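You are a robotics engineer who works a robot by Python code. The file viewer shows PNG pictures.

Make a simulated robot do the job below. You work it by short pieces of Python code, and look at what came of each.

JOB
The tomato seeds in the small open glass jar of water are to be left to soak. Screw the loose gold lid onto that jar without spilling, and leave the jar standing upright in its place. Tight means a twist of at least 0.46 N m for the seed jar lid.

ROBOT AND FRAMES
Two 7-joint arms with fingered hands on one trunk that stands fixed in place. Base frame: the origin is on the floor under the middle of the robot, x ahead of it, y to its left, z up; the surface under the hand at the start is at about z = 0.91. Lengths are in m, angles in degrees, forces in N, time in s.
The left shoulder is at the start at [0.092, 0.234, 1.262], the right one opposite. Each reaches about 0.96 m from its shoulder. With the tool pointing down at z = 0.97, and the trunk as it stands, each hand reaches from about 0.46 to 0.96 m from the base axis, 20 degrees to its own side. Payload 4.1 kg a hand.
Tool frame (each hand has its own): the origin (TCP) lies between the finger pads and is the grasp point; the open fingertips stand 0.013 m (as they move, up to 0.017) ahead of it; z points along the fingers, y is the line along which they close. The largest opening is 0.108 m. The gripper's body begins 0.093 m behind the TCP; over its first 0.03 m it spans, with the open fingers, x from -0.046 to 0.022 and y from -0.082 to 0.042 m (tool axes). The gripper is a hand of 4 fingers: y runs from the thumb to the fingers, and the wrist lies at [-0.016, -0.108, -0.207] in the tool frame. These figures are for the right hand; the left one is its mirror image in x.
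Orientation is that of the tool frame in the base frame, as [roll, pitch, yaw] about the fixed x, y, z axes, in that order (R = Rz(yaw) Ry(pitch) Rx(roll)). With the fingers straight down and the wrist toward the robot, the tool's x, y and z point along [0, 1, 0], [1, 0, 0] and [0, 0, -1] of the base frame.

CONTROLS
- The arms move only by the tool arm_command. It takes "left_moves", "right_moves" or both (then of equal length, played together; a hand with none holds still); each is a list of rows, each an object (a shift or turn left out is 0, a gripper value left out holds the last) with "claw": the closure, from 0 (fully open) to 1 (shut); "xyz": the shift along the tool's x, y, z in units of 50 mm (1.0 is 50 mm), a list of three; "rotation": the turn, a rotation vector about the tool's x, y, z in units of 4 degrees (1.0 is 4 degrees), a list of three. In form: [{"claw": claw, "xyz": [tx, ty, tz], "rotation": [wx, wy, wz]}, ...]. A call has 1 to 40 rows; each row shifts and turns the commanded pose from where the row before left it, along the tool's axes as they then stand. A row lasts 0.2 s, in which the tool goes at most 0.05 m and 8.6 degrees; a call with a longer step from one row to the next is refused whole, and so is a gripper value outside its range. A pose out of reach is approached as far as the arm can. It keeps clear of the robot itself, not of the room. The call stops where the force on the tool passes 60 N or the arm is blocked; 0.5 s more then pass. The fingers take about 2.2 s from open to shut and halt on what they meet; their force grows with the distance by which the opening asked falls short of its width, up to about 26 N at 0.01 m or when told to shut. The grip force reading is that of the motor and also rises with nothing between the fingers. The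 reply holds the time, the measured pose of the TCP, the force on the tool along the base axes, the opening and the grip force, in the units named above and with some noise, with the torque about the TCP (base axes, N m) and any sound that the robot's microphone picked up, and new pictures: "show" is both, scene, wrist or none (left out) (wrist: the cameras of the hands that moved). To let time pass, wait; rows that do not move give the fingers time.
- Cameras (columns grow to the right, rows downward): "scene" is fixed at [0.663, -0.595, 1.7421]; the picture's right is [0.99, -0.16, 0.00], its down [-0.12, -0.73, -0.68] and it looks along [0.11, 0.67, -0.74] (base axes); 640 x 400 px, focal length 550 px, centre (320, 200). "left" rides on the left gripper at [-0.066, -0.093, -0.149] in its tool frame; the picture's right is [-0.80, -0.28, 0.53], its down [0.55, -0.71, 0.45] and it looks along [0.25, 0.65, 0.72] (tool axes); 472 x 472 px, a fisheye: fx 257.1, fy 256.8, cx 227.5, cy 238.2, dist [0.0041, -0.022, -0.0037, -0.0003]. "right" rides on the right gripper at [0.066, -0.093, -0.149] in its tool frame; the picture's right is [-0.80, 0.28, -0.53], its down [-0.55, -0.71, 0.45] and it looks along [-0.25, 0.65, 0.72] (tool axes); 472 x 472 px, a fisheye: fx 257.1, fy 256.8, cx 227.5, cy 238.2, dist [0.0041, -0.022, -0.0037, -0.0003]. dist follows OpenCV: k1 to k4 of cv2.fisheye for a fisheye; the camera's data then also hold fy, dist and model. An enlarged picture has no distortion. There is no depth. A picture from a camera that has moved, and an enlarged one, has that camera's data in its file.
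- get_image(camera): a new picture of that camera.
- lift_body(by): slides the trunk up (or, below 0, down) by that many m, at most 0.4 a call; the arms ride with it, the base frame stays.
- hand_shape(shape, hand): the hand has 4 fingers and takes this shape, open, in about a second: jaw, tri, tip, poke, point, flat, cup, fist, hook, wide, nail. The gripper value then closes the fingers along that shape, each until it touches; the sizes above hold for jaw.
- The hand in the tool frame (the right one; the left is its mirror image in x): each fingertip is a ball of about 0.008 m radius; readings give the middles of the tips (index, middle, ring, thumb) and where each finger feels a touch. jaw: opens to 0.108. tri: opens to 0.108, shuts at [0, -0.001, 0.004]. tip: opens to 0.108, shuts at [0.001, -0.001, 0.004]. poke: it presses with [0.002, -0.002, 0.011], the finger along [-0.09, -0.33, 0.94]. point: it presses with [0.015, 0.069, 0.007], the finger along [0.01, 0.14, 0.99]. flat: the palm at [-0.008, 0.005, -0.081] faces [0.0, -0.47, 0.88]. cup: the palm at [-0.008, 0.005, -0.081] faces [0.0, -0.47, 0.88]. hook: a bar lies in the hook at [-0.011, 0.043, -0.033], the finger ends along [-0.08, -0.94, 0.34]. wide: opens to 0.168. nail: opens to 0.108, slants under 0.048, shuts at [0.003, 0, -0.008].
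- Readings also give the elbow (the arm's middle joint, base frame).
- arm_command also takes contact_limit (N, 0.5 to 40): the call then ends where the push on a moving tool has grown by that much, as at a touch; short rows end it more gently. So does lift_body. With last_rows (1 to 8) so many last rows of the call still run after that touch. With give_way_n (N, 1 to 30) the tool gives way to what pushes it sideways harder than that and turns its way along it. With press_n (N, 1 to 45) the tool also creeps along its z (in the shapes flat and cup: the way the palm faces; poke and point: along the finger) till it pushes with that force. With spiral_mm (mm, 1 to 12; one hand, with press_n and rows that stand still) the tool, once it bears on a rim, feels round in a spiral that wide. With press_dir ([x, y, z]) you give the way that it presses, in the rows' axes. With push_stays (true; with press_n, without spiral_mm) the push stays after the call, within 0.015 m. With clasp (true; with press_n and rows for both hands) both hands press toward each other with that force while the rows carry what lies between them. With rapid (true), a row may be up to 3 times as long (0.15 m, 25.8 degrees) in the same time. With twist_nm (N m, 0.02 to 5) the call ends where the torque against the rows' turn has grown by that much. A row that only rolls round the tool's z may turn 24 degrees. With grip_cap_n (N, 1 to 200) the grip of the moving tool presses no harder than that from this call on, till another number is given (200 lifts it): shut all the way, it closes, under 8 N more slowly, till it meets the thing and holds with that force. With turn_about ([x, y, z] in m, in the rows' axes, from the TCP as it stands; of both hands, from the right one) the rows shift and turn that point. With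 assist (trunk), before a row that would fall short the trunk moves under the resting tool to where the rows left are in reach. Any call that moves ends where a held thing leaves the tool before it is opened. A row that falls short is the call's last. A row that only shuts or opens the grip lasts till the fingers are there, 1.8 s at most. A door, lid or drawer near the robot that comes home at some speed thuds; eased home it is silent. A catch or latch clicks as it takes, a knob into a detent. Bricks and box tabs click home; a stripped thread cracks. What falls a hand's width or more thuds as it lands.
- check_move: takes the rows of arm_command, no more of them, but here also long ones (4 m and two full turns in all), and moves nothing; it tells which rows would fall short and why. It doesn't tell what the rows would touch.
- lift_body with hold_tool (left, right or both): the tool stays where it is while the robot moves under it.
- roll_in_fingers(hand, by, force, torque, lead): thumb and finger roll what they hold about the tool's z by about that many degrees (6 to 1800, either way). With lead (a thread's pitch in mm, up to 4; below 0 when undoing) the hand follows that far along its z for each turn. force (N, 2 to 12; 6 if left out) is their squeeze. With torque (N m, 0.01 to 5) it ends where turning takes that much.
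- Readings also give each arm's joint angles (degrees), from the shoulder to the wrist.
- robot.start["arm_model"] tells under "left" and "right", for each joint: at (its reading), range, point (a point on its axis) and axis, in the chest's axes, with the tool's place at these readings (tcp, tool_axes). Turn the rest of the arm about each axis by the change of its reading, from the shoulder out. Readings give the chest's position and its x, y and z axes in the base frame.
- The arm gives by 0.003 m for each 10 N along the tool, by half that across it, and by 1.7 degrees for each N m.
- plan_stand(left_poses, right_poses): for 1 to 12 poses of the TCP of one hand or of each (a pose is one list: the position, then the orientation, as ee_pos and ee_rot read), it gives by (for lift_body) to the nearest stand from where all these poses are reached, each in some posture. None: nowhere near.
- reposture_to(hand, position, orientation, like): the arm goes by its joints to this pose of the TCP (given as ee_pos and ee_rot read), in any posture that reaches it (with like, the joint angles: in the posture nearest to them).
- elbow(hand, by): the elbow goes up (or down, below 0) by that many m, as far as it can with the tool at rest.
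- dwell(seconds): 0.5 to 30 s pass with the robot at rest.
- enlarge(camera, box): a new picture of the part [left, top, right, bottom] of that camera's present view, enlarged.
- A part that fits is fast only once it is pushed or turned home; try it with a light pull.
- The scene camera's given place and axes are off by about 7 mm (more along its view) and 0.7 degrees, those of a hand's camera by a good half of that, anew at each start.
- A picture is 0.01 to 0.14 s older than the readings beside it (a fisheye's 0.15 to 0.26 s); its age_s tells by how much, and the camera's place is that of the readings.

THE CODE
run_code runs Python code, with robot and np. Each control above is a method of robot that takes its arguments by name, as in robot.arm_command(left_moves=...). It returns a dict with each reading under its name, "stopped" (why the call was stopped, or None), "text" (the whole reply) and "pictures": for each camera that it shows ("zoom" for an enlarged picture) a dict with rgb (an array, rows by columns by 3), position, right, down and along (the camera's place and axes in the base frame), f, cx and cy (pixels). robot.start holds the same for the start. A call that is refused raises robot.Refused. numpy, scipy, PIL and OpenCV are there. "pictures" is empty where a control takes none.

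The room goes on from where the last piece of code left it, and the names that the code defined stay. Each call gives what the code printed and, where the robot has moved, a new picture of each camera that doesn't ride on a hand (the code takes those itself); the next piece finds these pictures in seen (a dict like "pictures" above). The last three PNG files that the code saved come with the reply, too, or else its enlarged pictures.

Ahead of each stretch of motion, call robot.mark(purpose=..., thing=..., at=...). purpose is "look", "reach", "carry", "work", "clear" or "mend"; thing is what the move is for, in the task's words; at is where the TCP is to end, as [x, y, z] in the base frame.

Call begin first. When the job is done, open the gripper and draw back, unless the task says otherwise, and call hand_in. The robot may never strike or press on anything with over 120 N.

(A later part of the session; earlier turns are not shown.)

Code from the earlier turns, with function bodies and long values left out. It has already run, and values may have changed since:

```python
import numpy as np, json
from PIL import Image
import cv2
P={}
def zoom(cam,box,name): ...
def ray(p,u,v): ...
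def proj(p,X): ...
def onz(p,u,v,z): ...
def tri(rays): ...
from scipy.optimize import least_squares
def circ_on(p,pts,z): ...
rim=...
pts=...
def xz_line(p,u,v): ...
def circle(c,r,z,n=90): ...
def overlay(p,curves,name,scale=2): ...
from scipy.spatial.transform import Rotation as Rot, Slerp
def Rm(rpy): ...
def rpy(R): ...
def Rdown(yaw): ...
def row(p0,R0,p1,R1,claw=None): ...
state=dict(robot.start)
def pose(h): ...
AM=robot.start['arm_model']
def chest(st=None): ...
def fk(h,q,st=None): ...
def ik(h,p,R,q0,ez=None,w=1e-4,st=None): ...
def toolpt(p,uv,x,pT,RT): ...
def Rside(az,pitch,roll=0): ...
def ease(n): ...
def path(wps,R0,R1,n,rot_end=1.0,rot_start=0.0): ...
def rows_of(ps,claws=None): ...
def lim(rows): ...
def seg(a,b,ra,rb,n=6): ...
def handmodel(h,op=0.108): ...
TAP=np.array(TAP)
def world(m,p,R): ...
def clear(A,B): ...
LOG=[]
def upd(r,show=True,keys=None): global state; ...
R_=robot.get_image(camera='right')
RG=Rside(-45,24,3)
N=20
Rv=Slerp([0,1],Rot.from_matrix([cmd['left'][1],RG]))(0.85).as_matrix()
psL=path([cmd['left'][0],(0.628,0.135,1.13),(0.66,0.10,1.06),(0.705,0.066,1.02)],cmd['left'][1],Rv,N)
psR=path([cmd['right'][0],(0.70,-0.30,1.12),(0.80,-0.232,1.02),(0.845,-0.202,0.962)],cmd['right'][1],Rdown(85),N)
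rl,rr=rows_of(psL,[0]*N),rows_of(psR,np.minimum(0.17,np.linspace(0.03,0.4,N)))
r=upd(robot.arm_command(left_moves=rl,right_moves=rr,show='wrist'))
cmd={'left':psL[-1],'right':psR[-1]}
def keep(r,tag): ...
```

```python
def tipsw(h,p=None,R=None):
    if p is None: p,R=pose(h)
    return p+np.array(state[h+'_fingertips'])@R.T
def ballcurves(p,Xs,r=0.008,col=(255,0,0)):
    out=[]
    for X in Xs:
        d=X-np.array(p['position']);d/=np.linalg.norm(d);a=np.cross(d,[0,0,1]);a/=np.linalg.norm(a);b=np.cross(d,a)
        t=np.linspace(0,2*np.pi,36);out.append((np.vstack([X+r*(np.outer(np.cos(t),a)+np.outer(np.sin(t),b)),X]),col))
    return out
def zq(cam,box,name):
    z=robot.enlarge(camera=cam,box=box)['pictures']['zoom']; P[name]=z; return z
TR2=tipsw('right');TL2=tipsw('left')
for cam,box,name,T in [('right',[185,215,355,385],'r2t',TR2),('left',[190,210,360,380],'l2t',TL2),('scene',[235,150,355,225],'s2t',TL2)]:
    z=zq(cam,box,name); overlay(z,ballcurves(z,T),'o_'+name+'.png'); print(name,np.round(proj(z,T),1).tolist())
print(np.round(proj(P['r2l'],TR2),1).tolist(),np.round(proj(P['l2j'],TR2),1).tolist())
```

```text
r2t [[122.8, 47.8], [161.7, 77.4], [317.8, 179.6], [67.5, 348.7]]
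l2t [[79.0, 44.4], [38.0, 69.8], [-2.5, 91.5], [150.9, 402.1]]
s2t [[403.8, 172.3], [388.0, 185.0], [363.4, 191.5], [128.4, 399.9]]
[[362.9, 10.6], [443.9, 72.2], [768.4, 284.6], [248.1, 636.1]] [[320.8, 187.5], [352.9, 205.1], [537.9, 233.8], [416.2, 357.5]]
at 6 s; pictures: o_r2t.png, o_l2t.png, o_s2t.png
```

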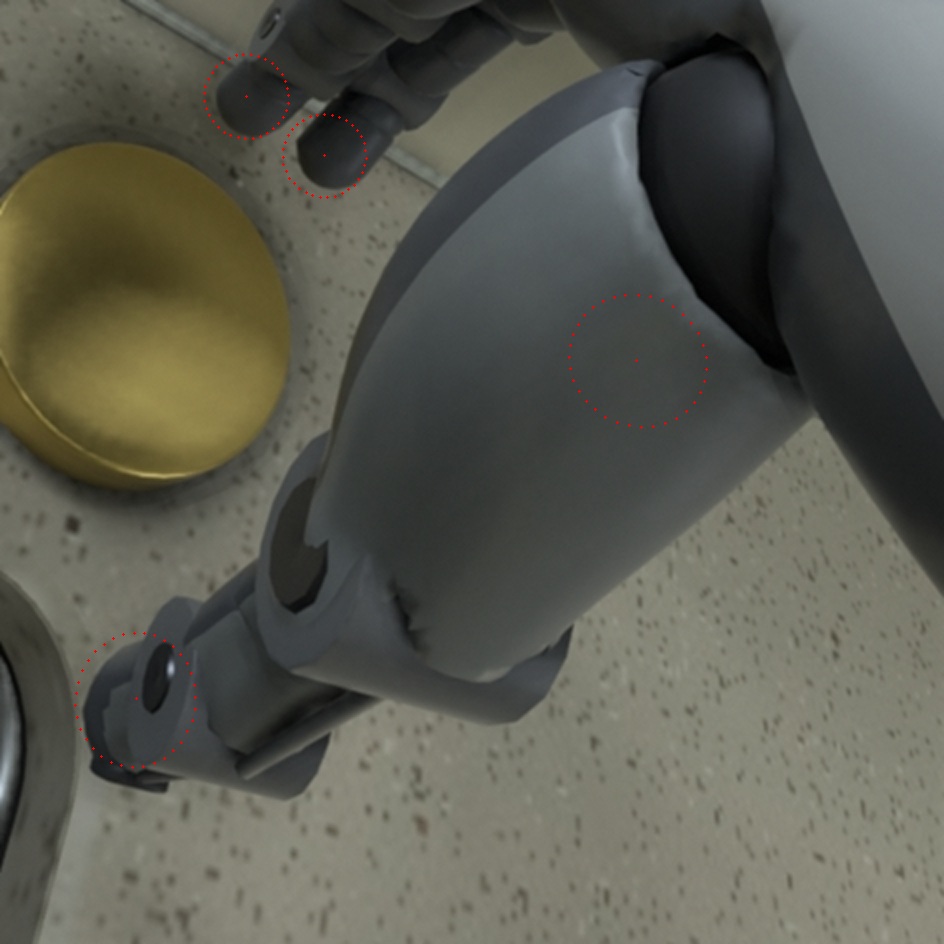

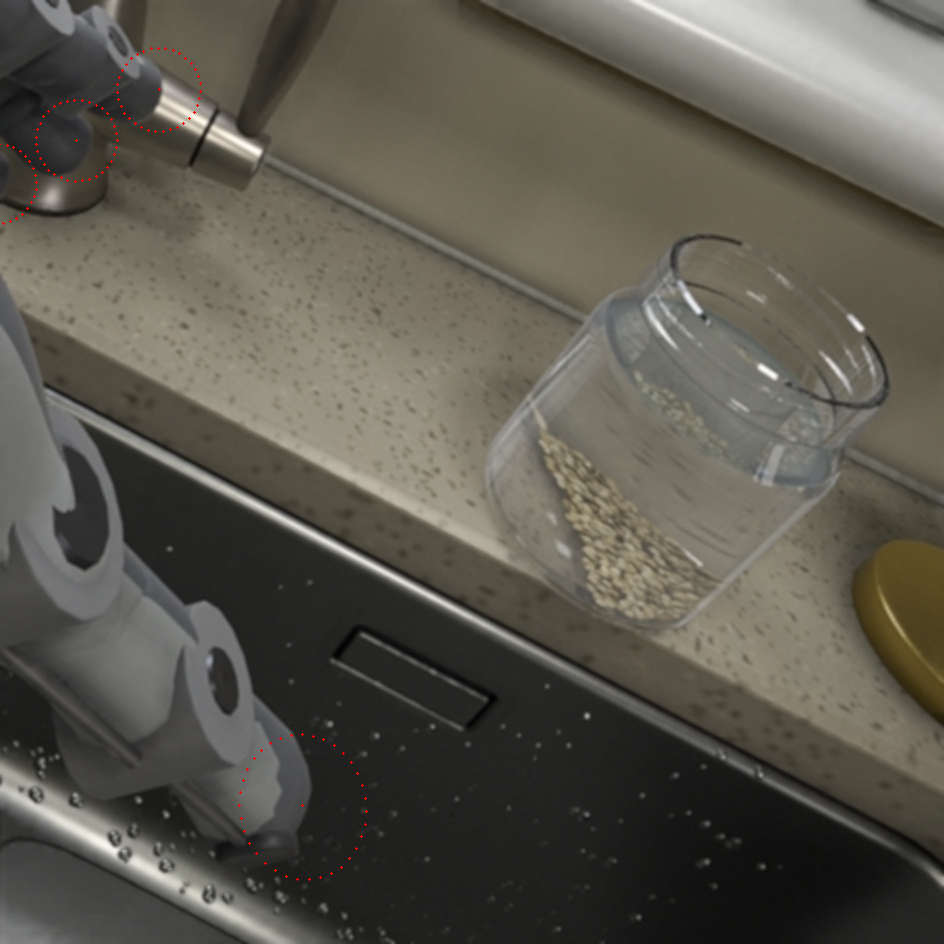

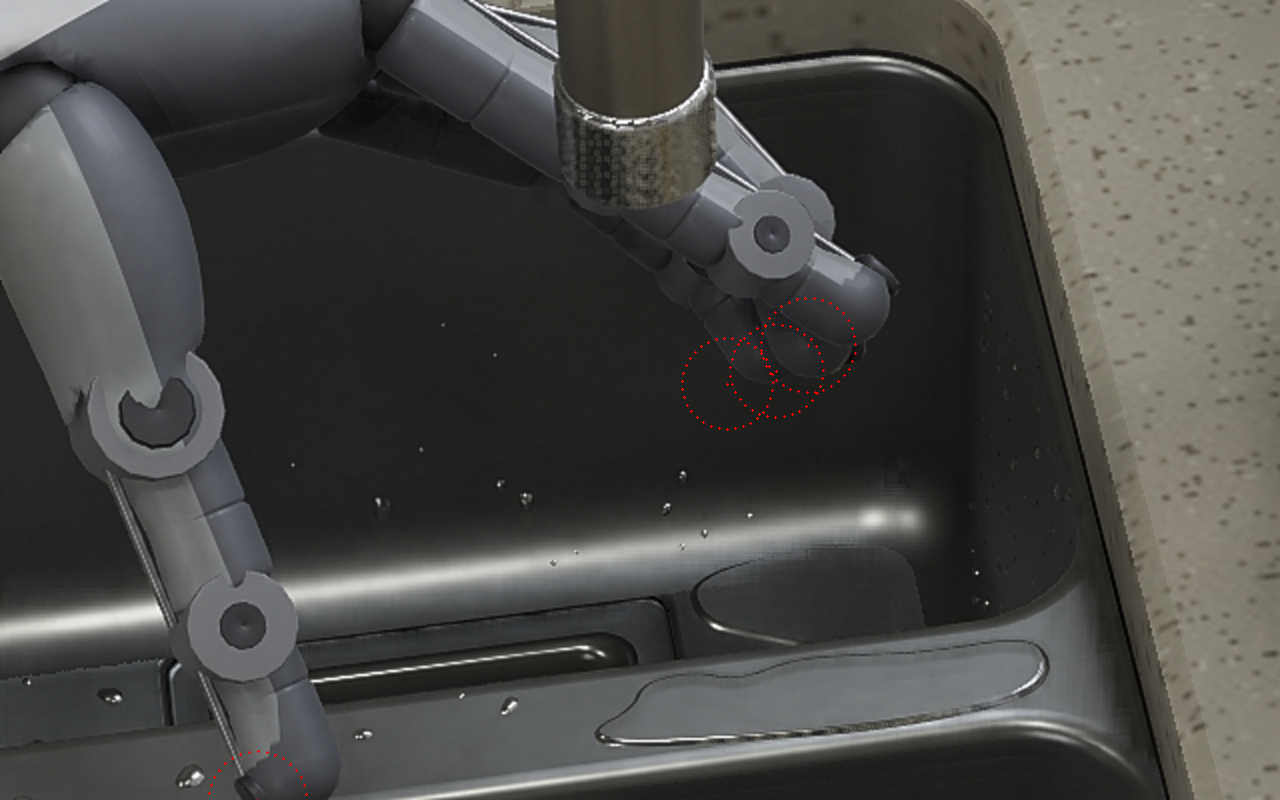

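```python
def gold_outline(p,n=40,excl=None):
    im=cv2.GaussianBlur(p['rgb'].astype(np.float32),(0,0),1.0)
    sat=(im[...,0]-im[...,2])/(im[...,0]+im[...,2]+1e-3)
    m=((sat>0.24)|(im[...,0]>225)).astype(np.uint8)
    m=cv2.morphologyEx(m,cv2.MORPH_OPEN,np.ones((5,5),np.uint8))
    cs,_=cv2.findContours(m,cv2.RETR_EXTERNAL,cv2.CHAIN_APPROX_NONE)
    c=max(cs,key=cv2.contourArea)[:,0,:].astype(float)
    return c[np.linspace(0,len(c)-1,n,endpoint=False).astype(int)]
LIDO={k:gold_outline(P[k]) for k in('sl','ll','rl','r2l','l2j')}
rim['r2j']=[(150,190),(160,160),(190,138),(240,130),(290,136),(340,159),(380,195),(397,235),(385,267),(350,283),(300,286),(250,277),(200,254),(165,222)]
rim['l2t']=[(335,130),(340,120),(352,117),(375,122),(400,136),(428,159),(444,190),(438,202),(420,204),(392,194),(352,162),(338,143)]
pts['h_near']['l2']=(513/2,398/2); pts['h_far']['l2']=(352/2,326/2)
pts['speck']={'sl':(135,264),'rl':(179,349),'ll':(326,328),'r2l':(184,456),'r2t':(36,262)}
pts['speck2']={'sl':(536,267),'rl':(363,224),'ll':(151,169)}
for k in('spout','collar','base','hub_end'): pts.pop(k,None)
KNOWN=[('r2t',(126,50),TR2[0],0.0008),('r2t',(166,77),TR2[1],0.0008),('r2t',(70.5,354),TR2[3],0.0012),
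('l2t',(63.5,42.5),TL2[0],0.001),('l2t',(28,68.5),TL2[1],0.001),('l2t',(128.5,390),TL2[3],0.0012),
('s2t',(422.5,151.5),TL2[0],0.001),('s2t',(407.5,167.5),TL2[1],0.0012),('s2t',(146.5,385),TL2[3],0.0012),
('l2j',(300,185),TR2[0],0.0012),('l2j',(330,201),TR2[1],0.0012),('l2j',(382,349),TR2[3],0.0012)]
T0=np.array([0.6244,0.1554,1.2333])+np.array(robot.start['left_fingertips'])@Rm([-179.9,-0.1,90]).T
KNOWN+=[('sh',(520.5,312.5),T0[0],0.001),('sh',(187,320.5),T0[3],0.001)]
def corr(k,E):
    p=dict(P[k]); e=E[k[0] if k[0] in 'lr' else 's']
    A=np.stack([p['right'],p['down'],p['along']],1); U,_,V=np.linalg.svd(A);A=U@V
    B=A@Rot.from_rotvec(e[3:]).as_matrix()
    p['position']=np.array(p['position'])+A@e[:3]; p['right'],p['down'],p['along']=B.T
    return p
def rays(p,uv):
    o=np.array(p['position']); return o,np.array([ray(p,u,v)[1] for u,v in uv])
def cyl_res(p,uv,c,r,z0,z1):
    o,d=rays(p,uv)
    a=o[:2]+d[:,:2]*((z0-o[2])/d[:,2:3])-c; b=o[:2]+d[:,:2]*((z1-o[2])/d[:,2:3])-c
    t=np.clip(-(a*(b-a)).sum(1)/(((b-a)**2).sum(1)+1e-12),0,1)
    return np.linalg.norm(a+t[:,None]*(b-a),axis=1)-r
names=list(pts)
def unpack(x):
    E={'s':x[0:6],'l':x[6:12],'r':x[12:18]}
    return E,x[18:23],x[23:27],x[27:].reshape(-1,3)
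def res(x):
    E,lid,jar,X=unpack(x); out=[]
    out+=[E['s'][:3]/0.005,E['s'][3:]/0.008,E['l'][:3]/0.003,E['l'][3:]/0.005,E['r'][:3]/0.003,E['r'][3:]/0.005]
    C={}
    def cam(k):
        if k not in C:C[k]=corr(k,E)
        return C[k]
    for k,uv in LIDO.items(): out.append(cyl_res(cam(k),uv,lid[:2],lid[2],lid[3],lid[3]+lid[4])/0.002)
    for k,uv in rim.items(): out.append(cyl_res(cam(k),uv,jar[:2],jar[2],jar[3]-0.0015,jar[3])/0.0015)
    for n,Xi in zip(names,X):
        for k,uv in pts[n].items():
            o,d=ray(cam(k),*uv); out.append(np.cross(Xi-o,d)/0.001)
    for k,uv,Xi,s in KNOWN:
        o,d=ray(cam(k),*uv); out.append(np.cross(Xi-o,d)/s)
    return np.concatenate(out)
x0=np.concatenate([np.zeros(18),[0.877,-0.198,0.0346,0.9,0.012],[0.855,-0.068,0.0317,0.993],np.concatenate([tri([ray(P[c],*uv) for c,uv in pts[n].items()])[0] for n in names])])
sol=least_squares(res,x0,x_scale=0.001,loss='soft_l1')
E,lid,jar,X=unpack(sol.x)
print('rms',np.sqrt(np.mean(sol.fun**2)),np.abs(sol.fun).max())
for k in E: print(k,E[k][:3]*1000,np.degrees(E[k][3:]))
print('lid',lid,'jar',jar);print(dict(zip(names,np.round(X,4).tolist())))
sd=np.sqrt(np.diag(np.linalg.inv(sol.jac.T@sol.jac)));print(sd[18:27])
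for k in('r2l','l2j','r2j'):
    p=corr(k,E)
    overlay(p,[(circle(lid,lid[2],lid[3]),(255,0,0)),(circle(lid,lid[2],lid[3]+lid[4]),(255,0,0)),(circle(jar,jar[2],jar[3]),(255,0,0)),(circle(jar,0.0372,jar[3]-0.028),(0,255,0)),(circle(jar,0.0372,lid[3]+0.006),(0,255,255))],'o_'+k+'.png')
```

```text
rms 0.62920625896116 4.343743821435032
s [-2.871   4.4577 10.1599] [-0.1357 -0.2634  0.5983]
l [ 4.0061  0.9789 -8.0842] [-0.0335  0.1298 -0.8397]
r [-0.7298 -0.6916 -1.375 ] [-0.0015 -0.2781  0.6285]
lid [ 0.8686 -0.2012  0.034   0.9122  0.0117] jar [ 0.8447 -0.0736  0.0307  1.0059]
{'h_near': [0.8798, 0.0768, 1.0237], 'h_far': [0.8806, 0.2005, 1.0197], 'speck': [0.8259, -0.204, 0.9126], 'speck2': [0.9142, -0.2186, 0.913]}
[0.0008 0.0006 0.0003 0.0009 0.0007 0.0008 0.0005 0.0002 0.0008]
at 6 s; pictures: o_r2l.png, o_l2j.png, o_r2j.png
```

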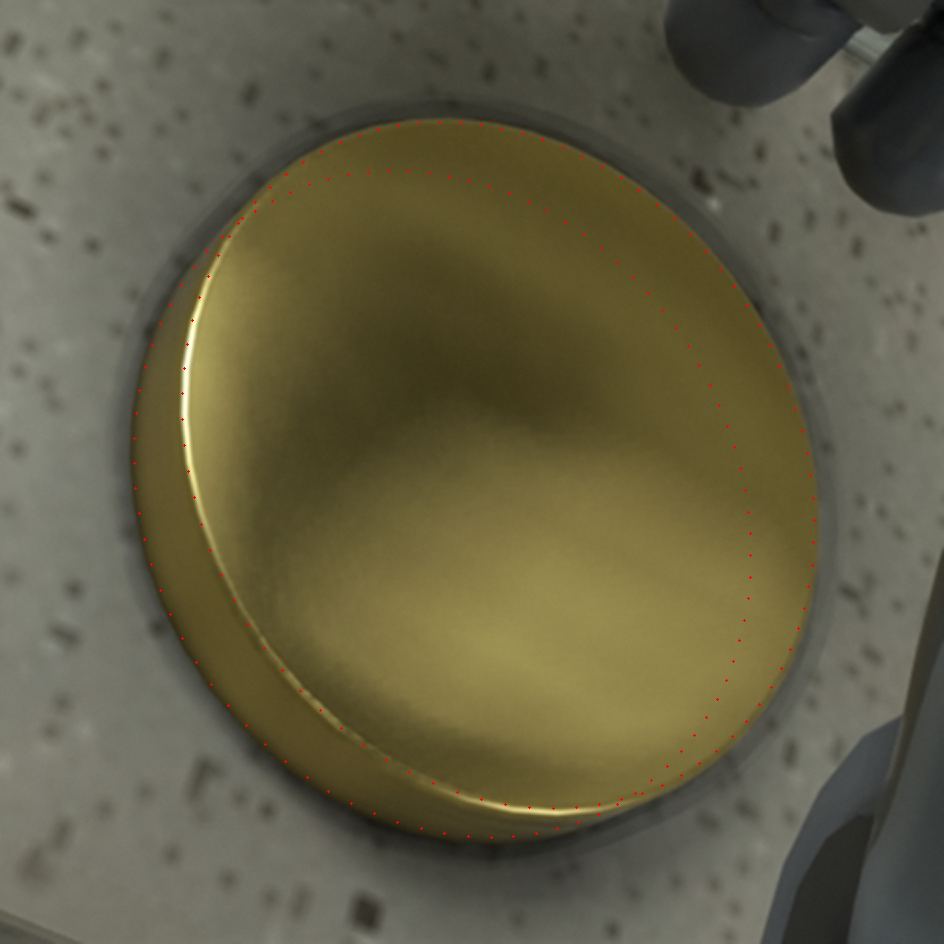

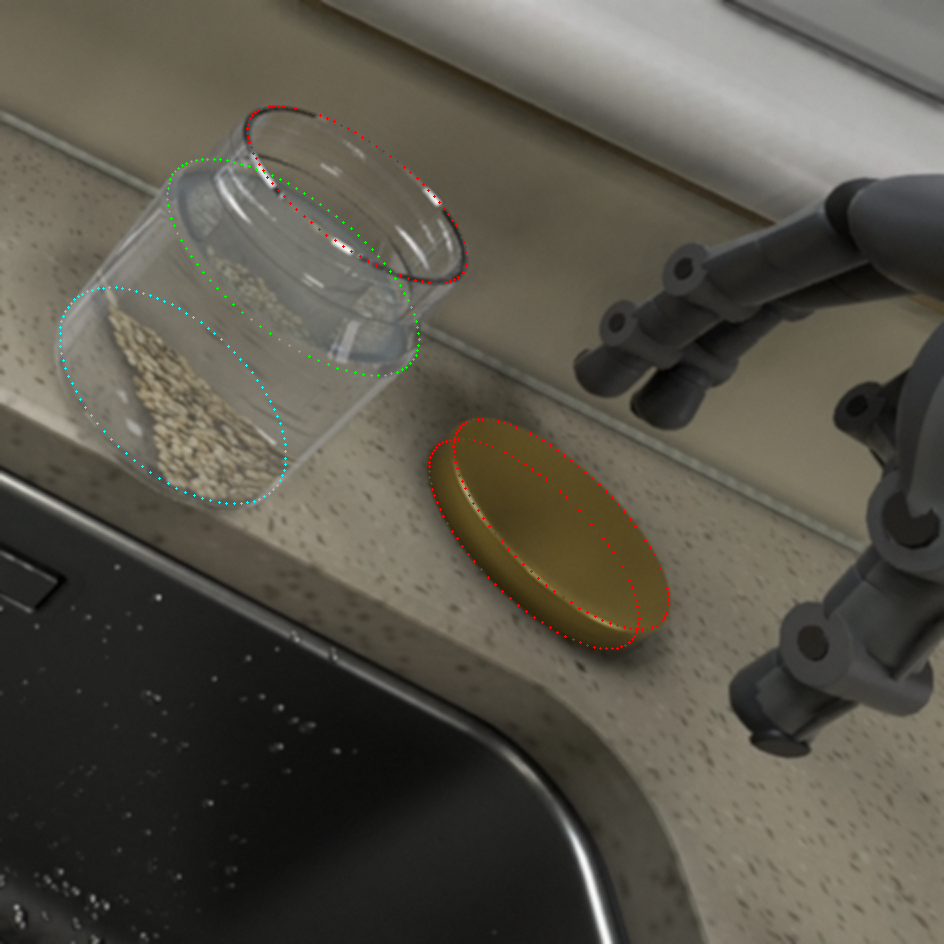

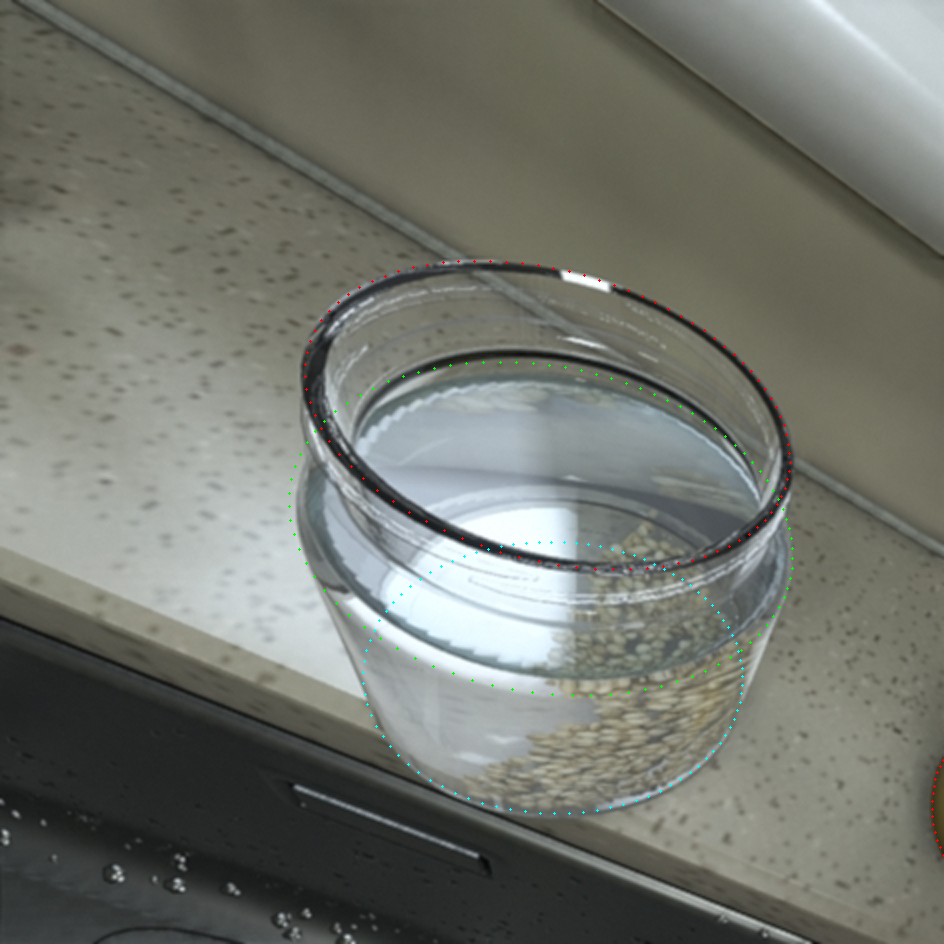

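```python
J=jar[:2].copy(); Lc=lid[:2].copy(); ZC=0.9122; ZR=jar[3]
def xz_line2(k,u,v):
    o,d=ray(corr(k,E),u,v); return [round(float(o[0]+d[0]*(z-o[2])/d[2]),4) for z in (0.912,0.99,1.01,1.03)]
for c,uv in [('ss',(235,200)),('rs',(230,213)),('lj',(262,3)),('l2j',(300,72)),('r2j',(400,85)),('r2',(200,92)),('ss',(213,200)),('r2j',(120,70))]: print(c,xz_line2(c,*uv))
print('counter front',onz(corr('s0',E),88,240,0.912),onz(corr('s0',E),120,40,0.912))
print('spout',tri([ray(corr(k,E),*uv) for k,uv in {'st':(198,250),'lt':(355,322),'rt':(215,280),'l2':(343,158)}.items()]))
z=zq('scene',[0,250,240,400],'se');Image.fromarray(z['rgb']).save('se.png')
print(proj(corr('se',E),state['right_elbow']))
q,e,er,pp=ik('right',*pose('right'),np.array(state['right_joint angles']),w=1e-2)
overlay(corr('se',E),ballcurves(corr('se',E),[np.array(state['right_elbow'])],0.05),'se.png',1)
z=zq('scene',[0,40,240,210],'se2');Image.fromarray(z['rgb']).save('se2.png')
```

```text
ss [0.965, 0.936, 0.9286, 0.9212]
rs [1.0622, 0.958, 0.9313, 0.9046]
lj [1.0469, 0.9604, 0.9382, 0.916]
l2j [1.2022, 0.9945, 0.9412, 0.8879]
r2j [1.1048, 0.969, 0.9342, 0.8994]
r2 [1.1988, 1.0265, 0.9823, 0.9382]
ss [0.9484, 0.921, 0.914, 0.907]
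r2j [0.9441, 0.8708, 0.8521, 0.8333]
counter front [0.3225 0.1261 0.912 ] [0.3266 0.843  0.912 ]
spout (array([0.7177, 0.0364, 1.1363]), [0.0021, 0.0035, 0.0014, 0.0027])
[[185.5874 570.8046]]
at 6 s; pictures: se.png, se2.png
```

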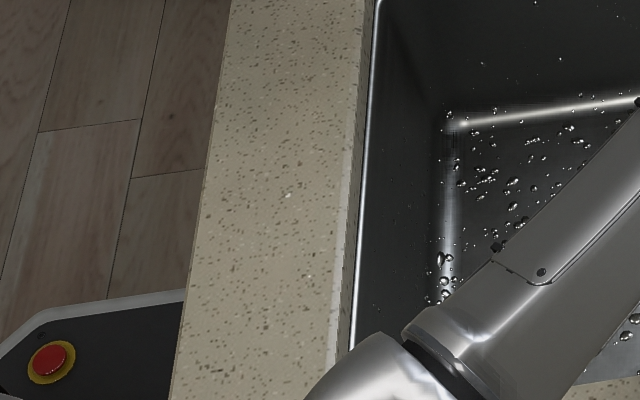

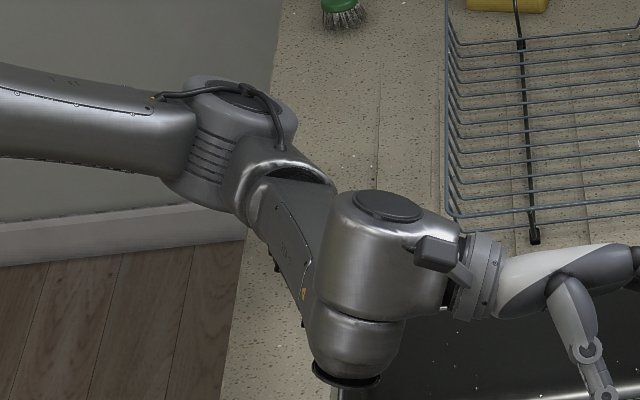

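```python
def frames(h,q,st=None):
    m=AM[h]; R=np.eye(3); t=np.zeros(3); out=[]; cp,cR=chest(st)
    for i in range(7):
        p=np.array(m['point'][i]); a=np.array(m['axis'][i]); a=a/np.linalg.norm(a)
        out.append((cp+cR@(R@p+t),cR@R@a))
        Ri=Rot.from_rotvec(a*np.radians(q[i]-m['at'][i])).as_matrix()
        t=R@(p-Ri@p)+t; R=R@Ri
    return out
def ring(c,a,r,n=40):
    u=np.cross(a,[0.3,0.5,0.8]);u/=np.linalg.norm(u);v=np.cross(a,u);t=np.linspace(0,2*np.pi,n)
    return c+r*(np.outer(np.cos(t),u)+np.outer(np.sin(t),v))
FL=frames('left',state['left_joint angles']);FR=frames('right',state['right_joint angles'])
for f in FL+FR: print(f)
def axcurves(F):
    cv=[]
    for i,offs,r in((3,(-0.055,0,0.055),0.05),(5,(-0.1,-0.045,0,0.045,0.1),0.042)):
        c,a=F[i]
        for o in offs: cv.append((ring(c+o*a,a,r),(255,0,0) if o==0 else ((0,255,0) if o>0 else (0,255,255))))
    cv.append((np.linspace(F[3][0],F[5][0],40),(255,255,0)))
    return cv
overlay(corr('se2',E),axcurves(FL),'se2.png',2)
z=zq('scene',[200,215,470,385],'se3');overlay(corr('se3',E),axcurves(FR),'se3.png',2)
```

```text
(array([0.0709, 0.1666, 1.2422]), array([-0.0003, -0.9556, -0.2947]))
(array([0.0848, 0.2388, 1.2469]), array([ 0.7723, -0.1875,  0.607 ]))
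(array([0.1534, 0.3005, 1.1786]), array([-0.5978, -0.5378,  0.5945]))
(array([0.3334, 0.4202, 1.0169]), array([-0.5005, -0.3289, -0.8009]))
(array([0.3943, 0.3284, 1.0166]), array([-0.3387,  0.9257, -0.1684]))
(array([0.4966, 0.1404, 1.1107]), array([-0.4026, -0.3045, -0.8632]))
(array([0.547 , 0.1329, 1.0898]), array([-0.9154,  0.1352,  0.3793]))
(array([ 0.0709, -0.1647,  1.2425]), array([ 0.0003, -0.9551,  0.2963]))
(array([ 0.0902, -0.2348,  1.2537]), array([-0.4609, -0.2631, -0.8475]))
(array([ 0.1876, -0.2821,  1.2155]), array([ 0.8478, -0.4128, -0.3329]))
(array([ 0.4302, -0.3658,  1.1318]), array([ 0.212 , -0.3117,  0.9262]))
(array([ 0.528 , -0.3151,  1.1264]), array([0.7323, 0.6783, 0.0607]))
(array([ 0.7298, -0.2061,  1.1714]), array([ 0.5746, -0.6632,  0.4796]))
(array([ 0.7629, -0.209 ,  1.1276]), array([ 0.6027, -0.0536, -0.7962]))
at 6 s; pictures: se2.png, se3.png
```

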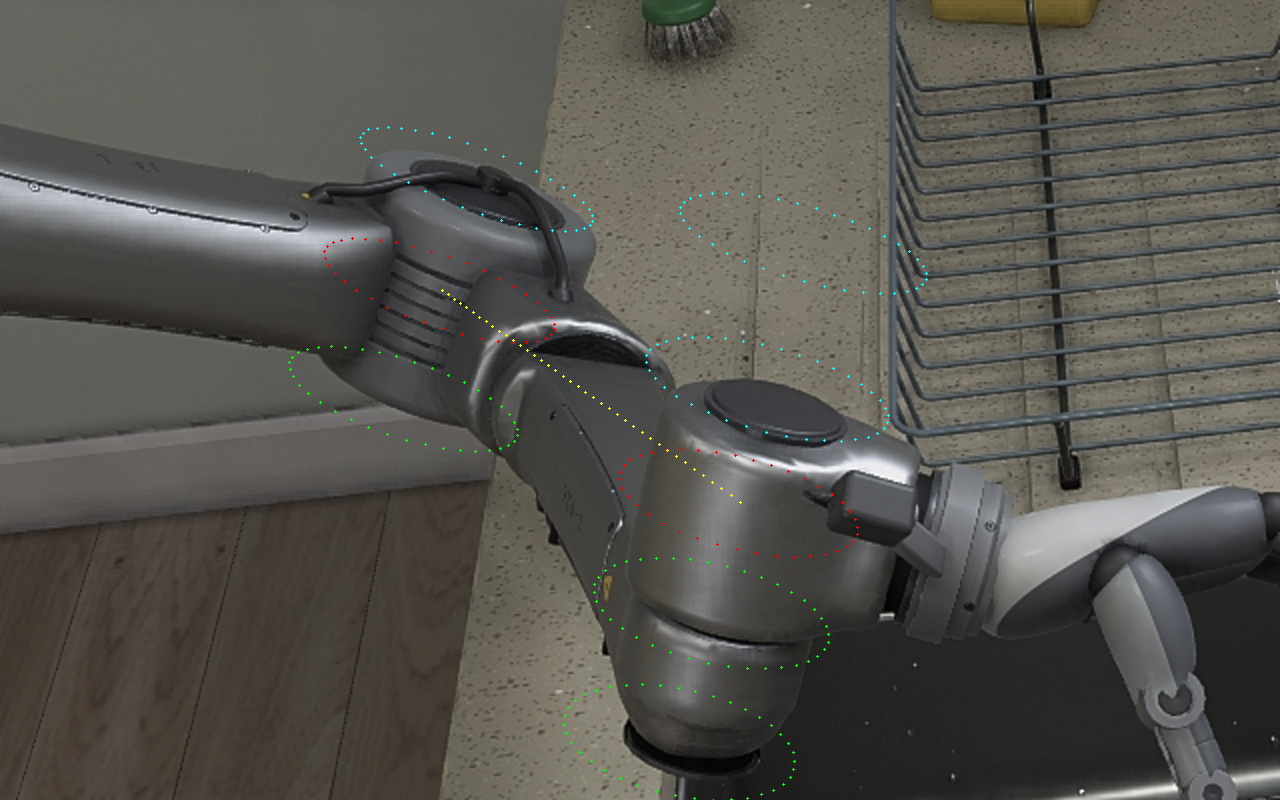

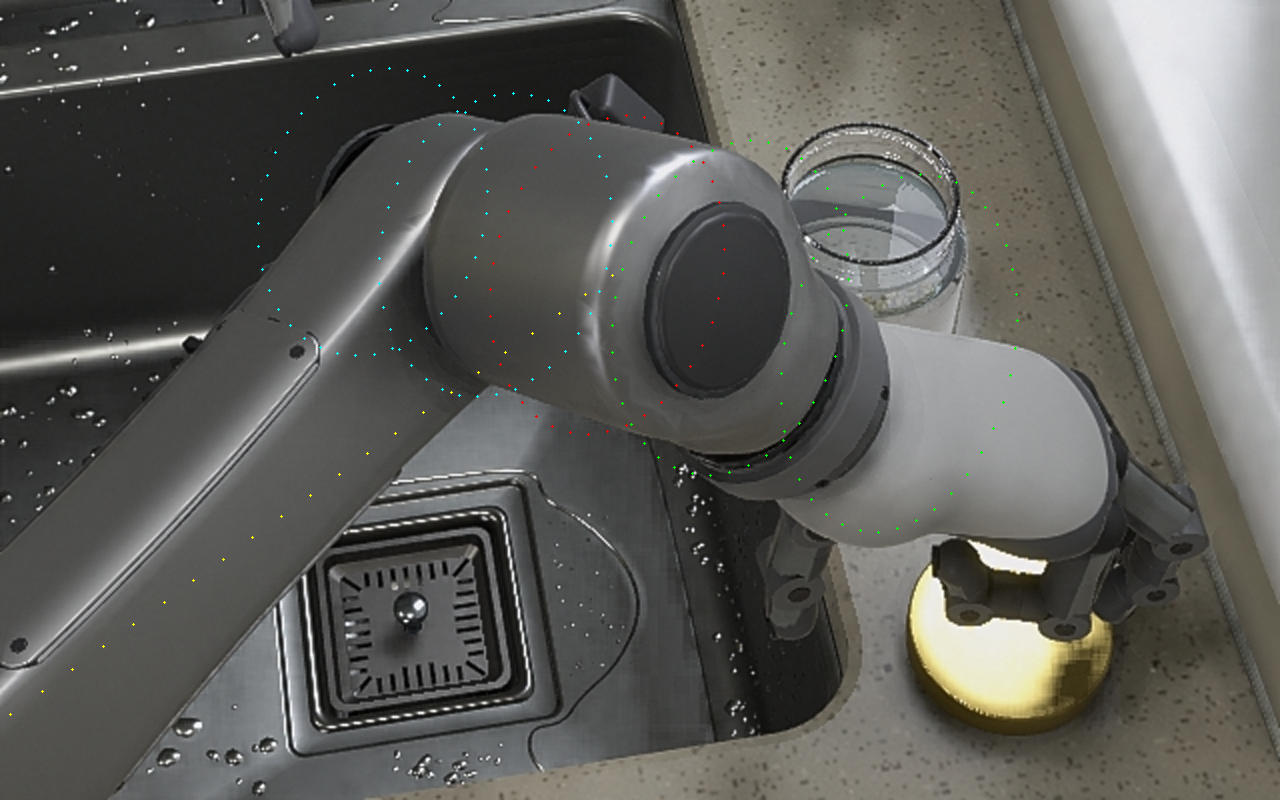

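```python
sh_=np.array([-0.008,-0.0075,0.007])
TAP2=TAP.copy();TAP2[:,:3]+=sh_
SILL=np.array(seg((0.937,-0.4,1.028),(0.937,0.2,1.028),0.013,0.013,121))
def armmodel(h,q):
    F=frames(h,q); s=1 if h=='left' else -1
    c,a=F[3]; m=[]
    for o in(-0.033,0.033): m+=[(*x,0.016) for x in ring(c+o*a,a,0.035,13)]
    w,b=F[5]; b=b*s
    for o in(-0.025,0.0,0.035): m+=[(*x,0.016) for x in ring(w+o*b,b,0.026,11)]
    for o in(0.06,0.088): m+=[(*x,0.014) for x in ring(w+o*b,b,0.02,9)]
    m+=seg(c,F[4][0],0.045,0.042,4)+seg(F[4][0],w+0.065*b,0.04,0.032,10)+seg(F[2][0],c,0.045,0.042,8)
    m+=seg(w,w+(F[6][0]-w)*1.7,0.04,0.036,5)
    return np.array(m)
def handmodel(h,op=0.108,tri_=False):
    k=op/2+0.008; m=[]
    m+=seg((0.005,-0.036,-0.11),(-0.003,-(0.036+k)/2-0.006,-0.05),0.018,0.012)+seg((-0.003,-(0.036+k)/2-0.006,-0.05),(-0.006,-k,0.004),0.011,0.009)
    for x,b in((0.009,0.002),(-0.01,0.016),(-0.028,0.014)):
        kk=0.04 if(tri_ and x<-0.02) else k
        pip=(x,0.035+(kk-0.035)*0.65+b+0.002,-0.034)
        m+=seg((x,0.035+b/3,-0.085),pip,0.012,0.01)
        if not(tri_ and x<-0.02): m+=seg(pip,(x,k,0.005),0.01,0.009)
    for x in(0.0,-0.024): m+=seg((x,0.02,-0.10),(x*0.5-0.007,-0.06,-0.135),0.022,0.028)
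    m+=seg((0.069,-0.099,-0.157),(0.071,-0.106,-0.165),0.018,0.018,2)
    m=np.array(m)
    if h=='left': m[:,0]*=-1
    return m
def counterclear(W):
    # distance to counter top (x>0.324) outside the big bowl
    x,y,z,r=W.T
    dx=np.where(x<0.324,0.324-x,np.where((x<0.82)&(x>0.415)&(y>-0.22)&(y<0.11),np.minimum.reduce([x-0.415,0.82-x,y+0.22,0.11-y]),0))
    return float((np.hypot(dx,np.maximum(z-ZC,0))-r).min())
qL=np.array(state['left_joint angles']);qR=np.array(state['right_joint angles'])
def simL(ps,up,verbose=False):
    q=qL.copy(); 
    if up: q,_,_,pp=ik('left',*ps[0],q,ez=state['left_elbow'][2]+up,w=1e-5)
    mn=[9,9,9]
    for p,R in ps:
        q,e,er,pp=ik('left',p,R,q,w=1e-3)
        A=armmodel('left',q);H=world(handmodel('left'),p,R)
        c=[counterclear(A),counterclear(H),clear(np.vstack([A,H]),TAP2)];mn=np.minimum(mn,c)
        if verbose: print(np.round(p,3),np.round(q).astype(int),f'{e:.4f}',np.round(pp[3],3),np.round(c,3))
    return q,pp[3],np.round(mn,3),e
for az,pi in((-45,24),(-45,28),(-40,30)):
    RG=Rside(az,pi,3); u=np.array([np.cos(np.radians(az)),np.sin(np.radians(az))])
    ps=path([cmd['left'][0],(*(J-0.13*u),1.0),(*(J-0.07*u),0.976),(*J,0.953)],cmd['left'][1],RG,14,0.9)
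    for up in(0,0.03,0.05,0.07):
        q,el,mn,e=simL(ps,up);print(az,pi,up,np.round(q).astype(int),np.round(el,3),'arm-counter,hand-counter,tap',mn,round(e,4))
```

```text
-45 24 0 [ 51   9 -56  60 -25 -46 155] [0.39  0.226 1.013] arm-counter,hand-counter,tap [0.022 0.007 0.039] 0.0
-45 24 0.03 [ 53  11 -62  60 -22 -48 160] [0.401 0.237 1.027] arm-counter,hand-counter,tap [0.029 0.007 0.039] 0.0
-45 24 0.05 [ 55  13 -66  61 -20 -48 163] [0.408 0.243 1.037] arm-counter,hand-counter,tap [0.032 0.007 0.039] 0.0
-45 24 0.07 [ 57  14 -70  61 -18 -49 166] [0.415 0.248 1.048] arm-counter,hand-counter,tap [0.036 0.007 0.039] 0.0
-45 28 0 [ 53   9 -57  61 -19 -50 149] [0.397 0.227 1.022] arm-counter,hand-counter,tap [0.03  0.008 0.039] 0.0
-45 28 0.03 [ 55  12 -63  62 -16 -51 154] [0.407 0.237 1.036] arm-counter,hand-counter,tap [0.042 0.008 0.039] 0.0
-45 28 0.05 [ 57  13 -67  62 -14 -51 157] [0.414 0.243 1.047] arm-counter,hand-counter,tap [0.046 0.008 0.039] 0.0
-45 28 0.07 [ 59  15 -71  63 -12 -52 161] [0.421 0.248 1.058] arm-counter,hand-counter,tap [0.05  0.008 0.039] 0.0
-40 30 0 [ 54   8 -58  60 -17 -56 150] [0.401 0.212 1.028] arm-counter,hand-counter,tap [0.029 0.008 0.045] 0.0
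-40 30 0.03 [ 57  10 -64  61 -14 -57 155] [0.411 0.222 1.042] arm-counter,hand-counter,tap [0.05  0.008 0.045] 0.0
-40 30 0.05 [ 59  11 -68  62 -11 -58 157] [0.418 0.227 1.053] arm-counter,hand-counter,tap [0.055 0.008 0.045] 0.0
-40 30 0.07 [ 60  13 -72  62  -9 -58 160] [0.424 0.232 1.063] arm-counter,hand-counter,tap [0.06  0.008 0.045] 0.0
at 6 s; pictures: none, as the robot has not moved
```

```python
for az,pi in((-45,24),(-45,27),(-38,27)):
    RG=Rside(az,pi,3); u=np.array([np.cos(np.radians(az)),np.sin(np.radians(az))])
    ps=path([cmd['left'][0],(*(J-0.13*u),1.0),(*(J-0.07*u),0.976),(*J,0.953)],cmd['left'][1],RG,14,0.9)
    ql,el,mn,e=simL(ps,0); LH=world(handmodel('left',0.073),np.array([*J,0.953]),RG); LA=armmodel('left',ql)
    print(az,pi,mn,np.round(ql))
    q=qR.copy()
    for yaw in(85,110,130,145,155,145,130,110,100,90,80,70,60,50):
        p=np.array([*J,1.009]);R=Rdown(yaw)
        q,e,er,pp=ik('right',p,R,q,w=1e-3)
        A=armmodel('right',q);H=world(handmodel('right',0.084,True),p,R)
        print('  ',yaw,np.round(q).astype(int),f'{e:.4f} tapA {clear(A,TAP2):.3f} tapH {clear(H,TAP2):.3f} sill {clear(H,SILL):.3f} HH {clear(H,LH):.3f} AL {clear(np.vstack([A,H]),LA):.3f} AH {clear(A,LH):.3f}')
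for yaw in(85,75,65):
    print(yaw,[round(clear(world(handmodel('right',0.082,True),np.array(p),Rdown(yaw)),SILL),4) for p in[(0.862,-0.2,0.946),(0.8686,-0.2,0.935),(0.8686,-0.2,0.925),(0.86,-0.2,0.97),(0.85,-0.2,1.0)]])
```

```text
-45 24 [0.022 0.007 0.039] [ 51.   9. -56.  60. -25. -46. 155.]
   85 [ 71  23 -55  64  38 -75  58] 0.0000 tapA 0.030 tapH 0.011 sill 0.011 HH 0.017 AL 0.051 AH 0.048
   110 [ 71  26 -53  65  52 -65  30] 0.0000 tapA 0.065 tapH 0.050 sill 0.010 HH 0.022 AL 0.069 AH 0.061
   130 [ 72  26 -49  59  67 -62   0] 0.0000 tapA 0.092 tapH 0.091 sill 0.013 HH 0.015 AL 0.086 AH 0.092
   145 [ 75  23 -45  48  78 -66 -24] 0.0000 tapA 0.111 tapH 0.087 sill 0.018 HH 0.009 AL 0.099 AH 0.112
   155 [ 80  18 -42  32  85 -70 -44] 0.0000 tapA 0.124 tapH 0.082 sill 0.024 HH 0.006 AL 0.096 AH 0.121
   145 [ 75  23 -44  48  77 -66 -25] 0.0000 tapA 0.111 tapH 0.087 sill 0.018 HH 0.009 AL 0.099 AH 0.112
   130 [ 71  24 -45  58  63 -65  -1] 0.0000 tapA 0.091 tapH 0.091 sill 0.013 HH 0.015 AL 0.086 AH 0.094
   110 [ 68  23 -45  64  47 -68  26] 0.0000 tapA 0.062 tapH 0.050 sill 0.010 HH 0.022 AL 0.069 AH 0.064
   100 [ 68  22 -46  65  40 -72  37] 0.0000 tapA 0.047 tapH 0.030 sill 0.009 HH 0.023 AL 0.061 AH 0.056
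   90 [ 68  20 -46  64  34 -76  48] 0.0000 tapA 0.032 tapH 0.015 sill 0.010 HH 0.019 AL 0.054 AH 0.048
   80 [ 69  18 -47  62  30 -80  57] 0.0000 tapA 0.015 tapH 0.011 sill 0.013 HH 0.016 AL 0.049 AH 0.043
   70 [ 70  15 -47  58  26 -84  66] 0.0000 tapA -0.002 tapH 0.021 sill 0.017 HH 0.015 AL 0.045 AH 0.040
   60 [ 72  12 -48  53  24 -88  74] 0.0000 tapA -0.019 tapH 0.039 sill 0.023 HH 0.016 AL 0.044 AH 0.040
   50 [ 75   9 -48  46  23 -91  81] 0.0000 tapA -0.030 tapH 0.059 sill 0.026 HH 0.020 AL 0.045 AH 0.042
-45 27 [0.028 0.008 0.039] [ 52.   9. -57.  61. -20. -49. 151.]
   85 [ 71  23 -55  64  38 -75  58] 0.0000 tapA 0.030 tapH 0.011 sill 0.011 HH 0.014 AL 0.048 AH 0.043
   110 [ 71  26 -53  65  52 -65  30] 0.0000 tapA 0.065 tapH 0.050 sill 0.010 HH 0.022 AL 0.066 AH 0.054
   130 [ 72  26 -49  59  67 -62   0] 0.0000 tapA 0.092 tapH 0.091 sill 0.013 HH 0.014 AL 0.083 AH 0.084
   145 [ 75  23 -45  48  78 -66 -24] 0.0000 tapA 0.111 tapH 0.087 sill 0.018 HH 0.008 AL 0.096 AH 0.104
   155 [ 80  18 -42  32  85 -70 -44] 0.0000 tapA 0.124 tapH 0.082 sill 0.024 HH 0.003 AL 0.094 AH 0.113
   145 [ 75  23 -44  48  77 -66 -25] 0.0000 tapA 0.111 tapH 0.087 sill 0.018 HH 0.008 AL 0.096 AH 0.104
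   130 [ 71  24 -45  58  63 -65  -1] 0.0000 tapA 0.091 tapH 0.091 sill 0.013 HH 0.014 AL 0.083 AH 0.086
   110 [ 68  23 -45  64  47 -68  26] 0.0000 tapA 0.062 tapH 0.050 sill 0.010 HH 0.022 AL 0.066 AH 0.057
   100 [ 68  22 -46  65  40 -72  37] 0.0000 tapA 0.047 tapH 0.030 sill 0.009 HH 0.020 AL 0.058 AH 0.050
   90 [ 68  20 -46  64  34 -76  48] 0.0000 tapA 0.032 tapH 0.015 sill 0.010 HH 0.016 AL 0.051 AH 0.042
   80 [ 69  18 -47  62  30 -80  57] 0.0000 tapA 0.015 tapH 0.011 sill 0.013 HH 0.013 AL 0.046 AH 0.038
   70 [ 70  15 -47  58  26 -84  66] 0.0000 tapA -0.002 tapH 0.021 sill 0.017 HH 0.012 AL 0.043 AH 0.035
   60 [ 72  12 -48  53  24 -88  74] 0.0000 tapA -0.019 tapH 0.039 sill 0.023 HH 0.013 AL 0.041 AH 0.036
   50 [ 75   9 -48  46  23 -91  81] 0.0000 tapA -0.030 tapH 0.059 sill 0.026 HH 0.017 AL 0.043 AH 0.039
-38 27 [0.023 0.008 0.047] [ 53.   7. -58.  59. -22. -56. 155.]
   85 [ 71  23 -55  64  38 -75  58] 0.0000 tapA 0.030 tapH 0.011 sill 0.011 HH 0.013 AL 0.045 AH 0.043
   110 [ 71  26 -53  65  52 -65  30] 0.0000 tapA 0.065 tapH 0.050 sill 0.010 HH 0.022 AL 0.060 AH 0.056
   130 [ 72  26 -49  59  67 -62   0] 0.0000 tapA 0.092 tapH 0.091 sill 0.013 HH 0.017 AL 0.077 AH 0.080
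   145 [ 75  23 -45  48  78 -66 -24] 0.0000 tapA 0.111 tapH 0.087 sill 0.018 HH 0.010 AL 0.090 AH 0.098
   155 [ 80  18 -42  32  85 -70 -44] 0.0000 tapA 0.124 tapH 0.082 sill 0.024 HH 0.006 AL 0.099 AH 0.107
   145 [ 75  23 -44  48  77 -66 -25] 0.0000 tapA 0.111 tapH 0.087 sill 0.018 HH 0.010 AL 0.090 AH 0.098
   130 [ 71  24 -45  58  63 -65  -1] 0.0000 tapA 0.091 tapH 0.091 sill 0.013 HH 0.017 AL 0.077 AH 0.078
   110 [ 68  23 -45  64  47 -68  26] 0.0000 tapA 0.062 tapH 0.050 sill 0.010 HH 0.022 AL 0.060 AH 0.054
   100 [ 68  22 -46  65  40 -72  37] 0.0000 tapA 0.047 tapH 0.030 sill 0.009 HH 0.017 AL 0.053 AH 0.046
   90 [ 68  20 -46  64  34 -76  48] 0.0000 tapA 0.032 tapH 0.015 sill 0.010 HH 0.013 AL 0.047 AH 0.042
   80 [ 69  18 -47  62  30 -80  57] 0.0000 tapA 0.015 tapH 0.011 sill 0.013 HH 0.012 AL 0.043 AH 0.038
   70 [ 70  15 -47  58  26 -84  66] 0.0000 tapA -0.002 tapH 0.021 sill 0.017 HH 0.013 AL 0.041 AH 0.039
   60 [ 72  12 -48  53  24 -88  74] 0.0000 tapA -0.019 tapH 0.039 sill 0.023 HH 0.016 AL 0.042 AH 0.040
   50 [ 75   9 -48  46  23 -91  81] 0.0000 tapA -0.030 tapH 0.059 sill 0.026 HH 0.014 AL 0.045 AH 0.046
85 [0.0076, 0.0052, 0.0092, 0.0011, 0.0037]
75 [0.0106, 0.0076, 0.0114, 0.0041, 0.0072]
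65 [0.0128, 0.0083, 0.012, 0.0087, 0.0125]
at 6 s; pictures: none, as the robot has not moved
```

```python
AZ,PI=-43,26
RG=Rside(AZ,PI,3); u=np.array([np.cos(np.radians(AZ)),np.sin(np.radians(AZ))])
PG=np.array([*(J+0.002*u),0.952])
for back,zz in((0,0.952),(0.04,0.966),(0.07,0.976),(0.09,0.985)):
    ps=path([cmd['left'][0],(*(J-0.13*u),1.0),(*(J-back*u),zz)],cmd['left'][1],RG,14,0.9)
    ql,el,mn,e=simL(ps,0); LW=np.vstack([world(handmodel('left',0.108),*ps[-1]),armmodel('left',ql)])
    out=[]
    for yaw in(75,85,95):
        p=np.array([*Lc,0.925]);R=Rdown(yaw)
        q,e,er,pp=ik('right',p,R,qR,w=1e-3)
        out.append(round(clear(np.vstack([armmodel('right',q),world(handmodel('right',0.082,True),p,R)]),LW),3))
    print(back,mn,out)
```

```text
0 [0.026 0.006 0.043] [0.024, 0.04, 0.057]
0.04 [0.022 0.02  0.042] [0.058, 0.073, 0.09]
0.07 [0.017 0.03  0.048] [0.087, 0.101, 0.109]
0.09 [0.015 0.039 0.053] [0.098, 0.105, 0.112]
at 6 s; pictures: none, as the robot has not moved
```

```python
N=16
psL=path([cmd['left'][0],(*(J-0.13*u),1.002),(*(J-0.07*u),0.978),PG],cmd['left'][1],RG,N,1.0)
YP=80
RP=Rdown(YP); PP=np.array([*Lc,0])-RP@np.array([-0.002,0.0005,0])
psR=path([cmd['right'][0],(0.861,-0.2,0.946),(PP[0],PP[1],0.9315)],cmd['right'][1],RP,N,0.7)
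def jarclear(W):
    d=np.hypot(W[:,0]-J[0],W[:,1]-J[1])-0.0365; dz=np.maximum(W[:,2]-ZR,0)
    return float((np.hypot(np.maximum(d,0),dz)-W[:,3]).min())
q,el,mn,e=simL(psL,0);print(np.round(q),el,mn,[round(jarclear(world(handmodel('left'),*x)),3) for x in psL])
print([round(clear(world(handmodel('right',0.085,True),*x),SILL),3) for x in psR])
rl,rr=rows_of(psL,[0]*N),rows_of(psR,[0.17]*8+[0.24]*8)
print(lim(rl),lim(rr));c=robot.check_move(left_moves=rl,right_moves=rr);print(c['text'])
assert 'every row is in reach' in c['text'] and mn[0]>0.02
robot.mark(purpose='reach',thing='seed jar (left hand) and gold lid (right hand)',at=PG.tolist())
r=upd(robot.arm_command(left_moves=rl,right_moves=rr,show='wrist'))
cmd={'left':psL[-1],'right':psR[-1]};keep(r,'3')
```

```text
[ 52.   8. -57.  59. -22. -50. 154.] [0.3944 0.2191 1.019 ] [0.028 0.006 0.041] [0.146, 0.144, 0.138, 0.128, 0.114, 0.098, 0.083, 0.069, 0.056, 0.045, 0.034, 0.025, 0.019, 0.016, 0.014, 0.013, 0.013]
[0.017, 0.017, 0.016, 0.015, 0.014, 0.013, 0.012, 0.011, 0.01, 0.009, 0.009, 0.008, 0.008, 0.008, 0.008, 0.008, 0.008]
(np.float64(17.635371272946575), np.float64(0.9365892450380497)) (np.float64(3.2870862058803367), np.float64(0.5952380952381091))
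every row is in reach
left fingertips at the last pose, as now bent (base frame): [[0.893, -0.036, 0.962], [0.888, -0.029, 0.945], [0.881, -0.02, 0.93], [0.802, -0.117, 0.942]]
right fingertips at the last pose, as now bent (base frame): [[0.92, -0.198, 0.928], [0.917, -0.217, 0.929], [0.855, -0.223, 0.993], [0.815, -0.195, 0.93]]
t: 10.5
left_ee_pos: [0.8466, -0.073, 0.9516]
left_ee_rot: [173.6, 64.0, 130.0]
left_contact_force: [-0.6, 0.6, -0.2]
left_moment: [0.01, 0.04, -0.02]
left_opening: 0.1078
left_finger_force: 0.1
left_shape: jaw
left_fingertips: [[-0.0101, 0.0609, 0.0038], [0.0099, 0.0626, 0.0038], [0.028, 0.0621, 0.0001], [0.0063, -0.0606, 0.0025]]
left_joint angles: [51.4, 8.7, -56.4, 61.4, -23.0, -50.6, 152.9]
left_elbow: [0.3929, 0.2214, 1.0184]
right_ee_pos: [0.8666, -0.1984, 0.9321]
right_ee_rot: [-179.9, 0.0, 80.4]
right_contact_force: [0.2, 0.1, 0.4]
right_moment: [0.01, 0.0, -0.04]
right_opening: 0.0825
right_finger_force: 0.0
right_shape: tri
right_fingertips: [[0.0087, 0.0494, 0.0035], [-0.0102, 0.0483, 0.0046], [-0.0273, -0.0079, -0.0601], [-0.0064, -0.0487, 0.0032]]
right_joint angles: [64.0, 29.0, -54.5, 60.1, 37.2, -65.6, 54.1]
right_elbow: [0.4388, -0.3291, 1.1272]
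left joints allow a turn about the tool's z of: [40.0, -130.0]
right joints allow a turn about the tool's z of: [40.0, -50.0]
trunk travel left (down, up): [-0.75, 0.19]
chest position: [0.0062, -0.0016, 1.2425]
chest axes: [[1.0, 0.0, -0.0053], [0.0, 1.0, 0.0007], [0.0053, -0.0007, 1.0]]
at 11 s; pictures: scene, l3.png, r3.png
```

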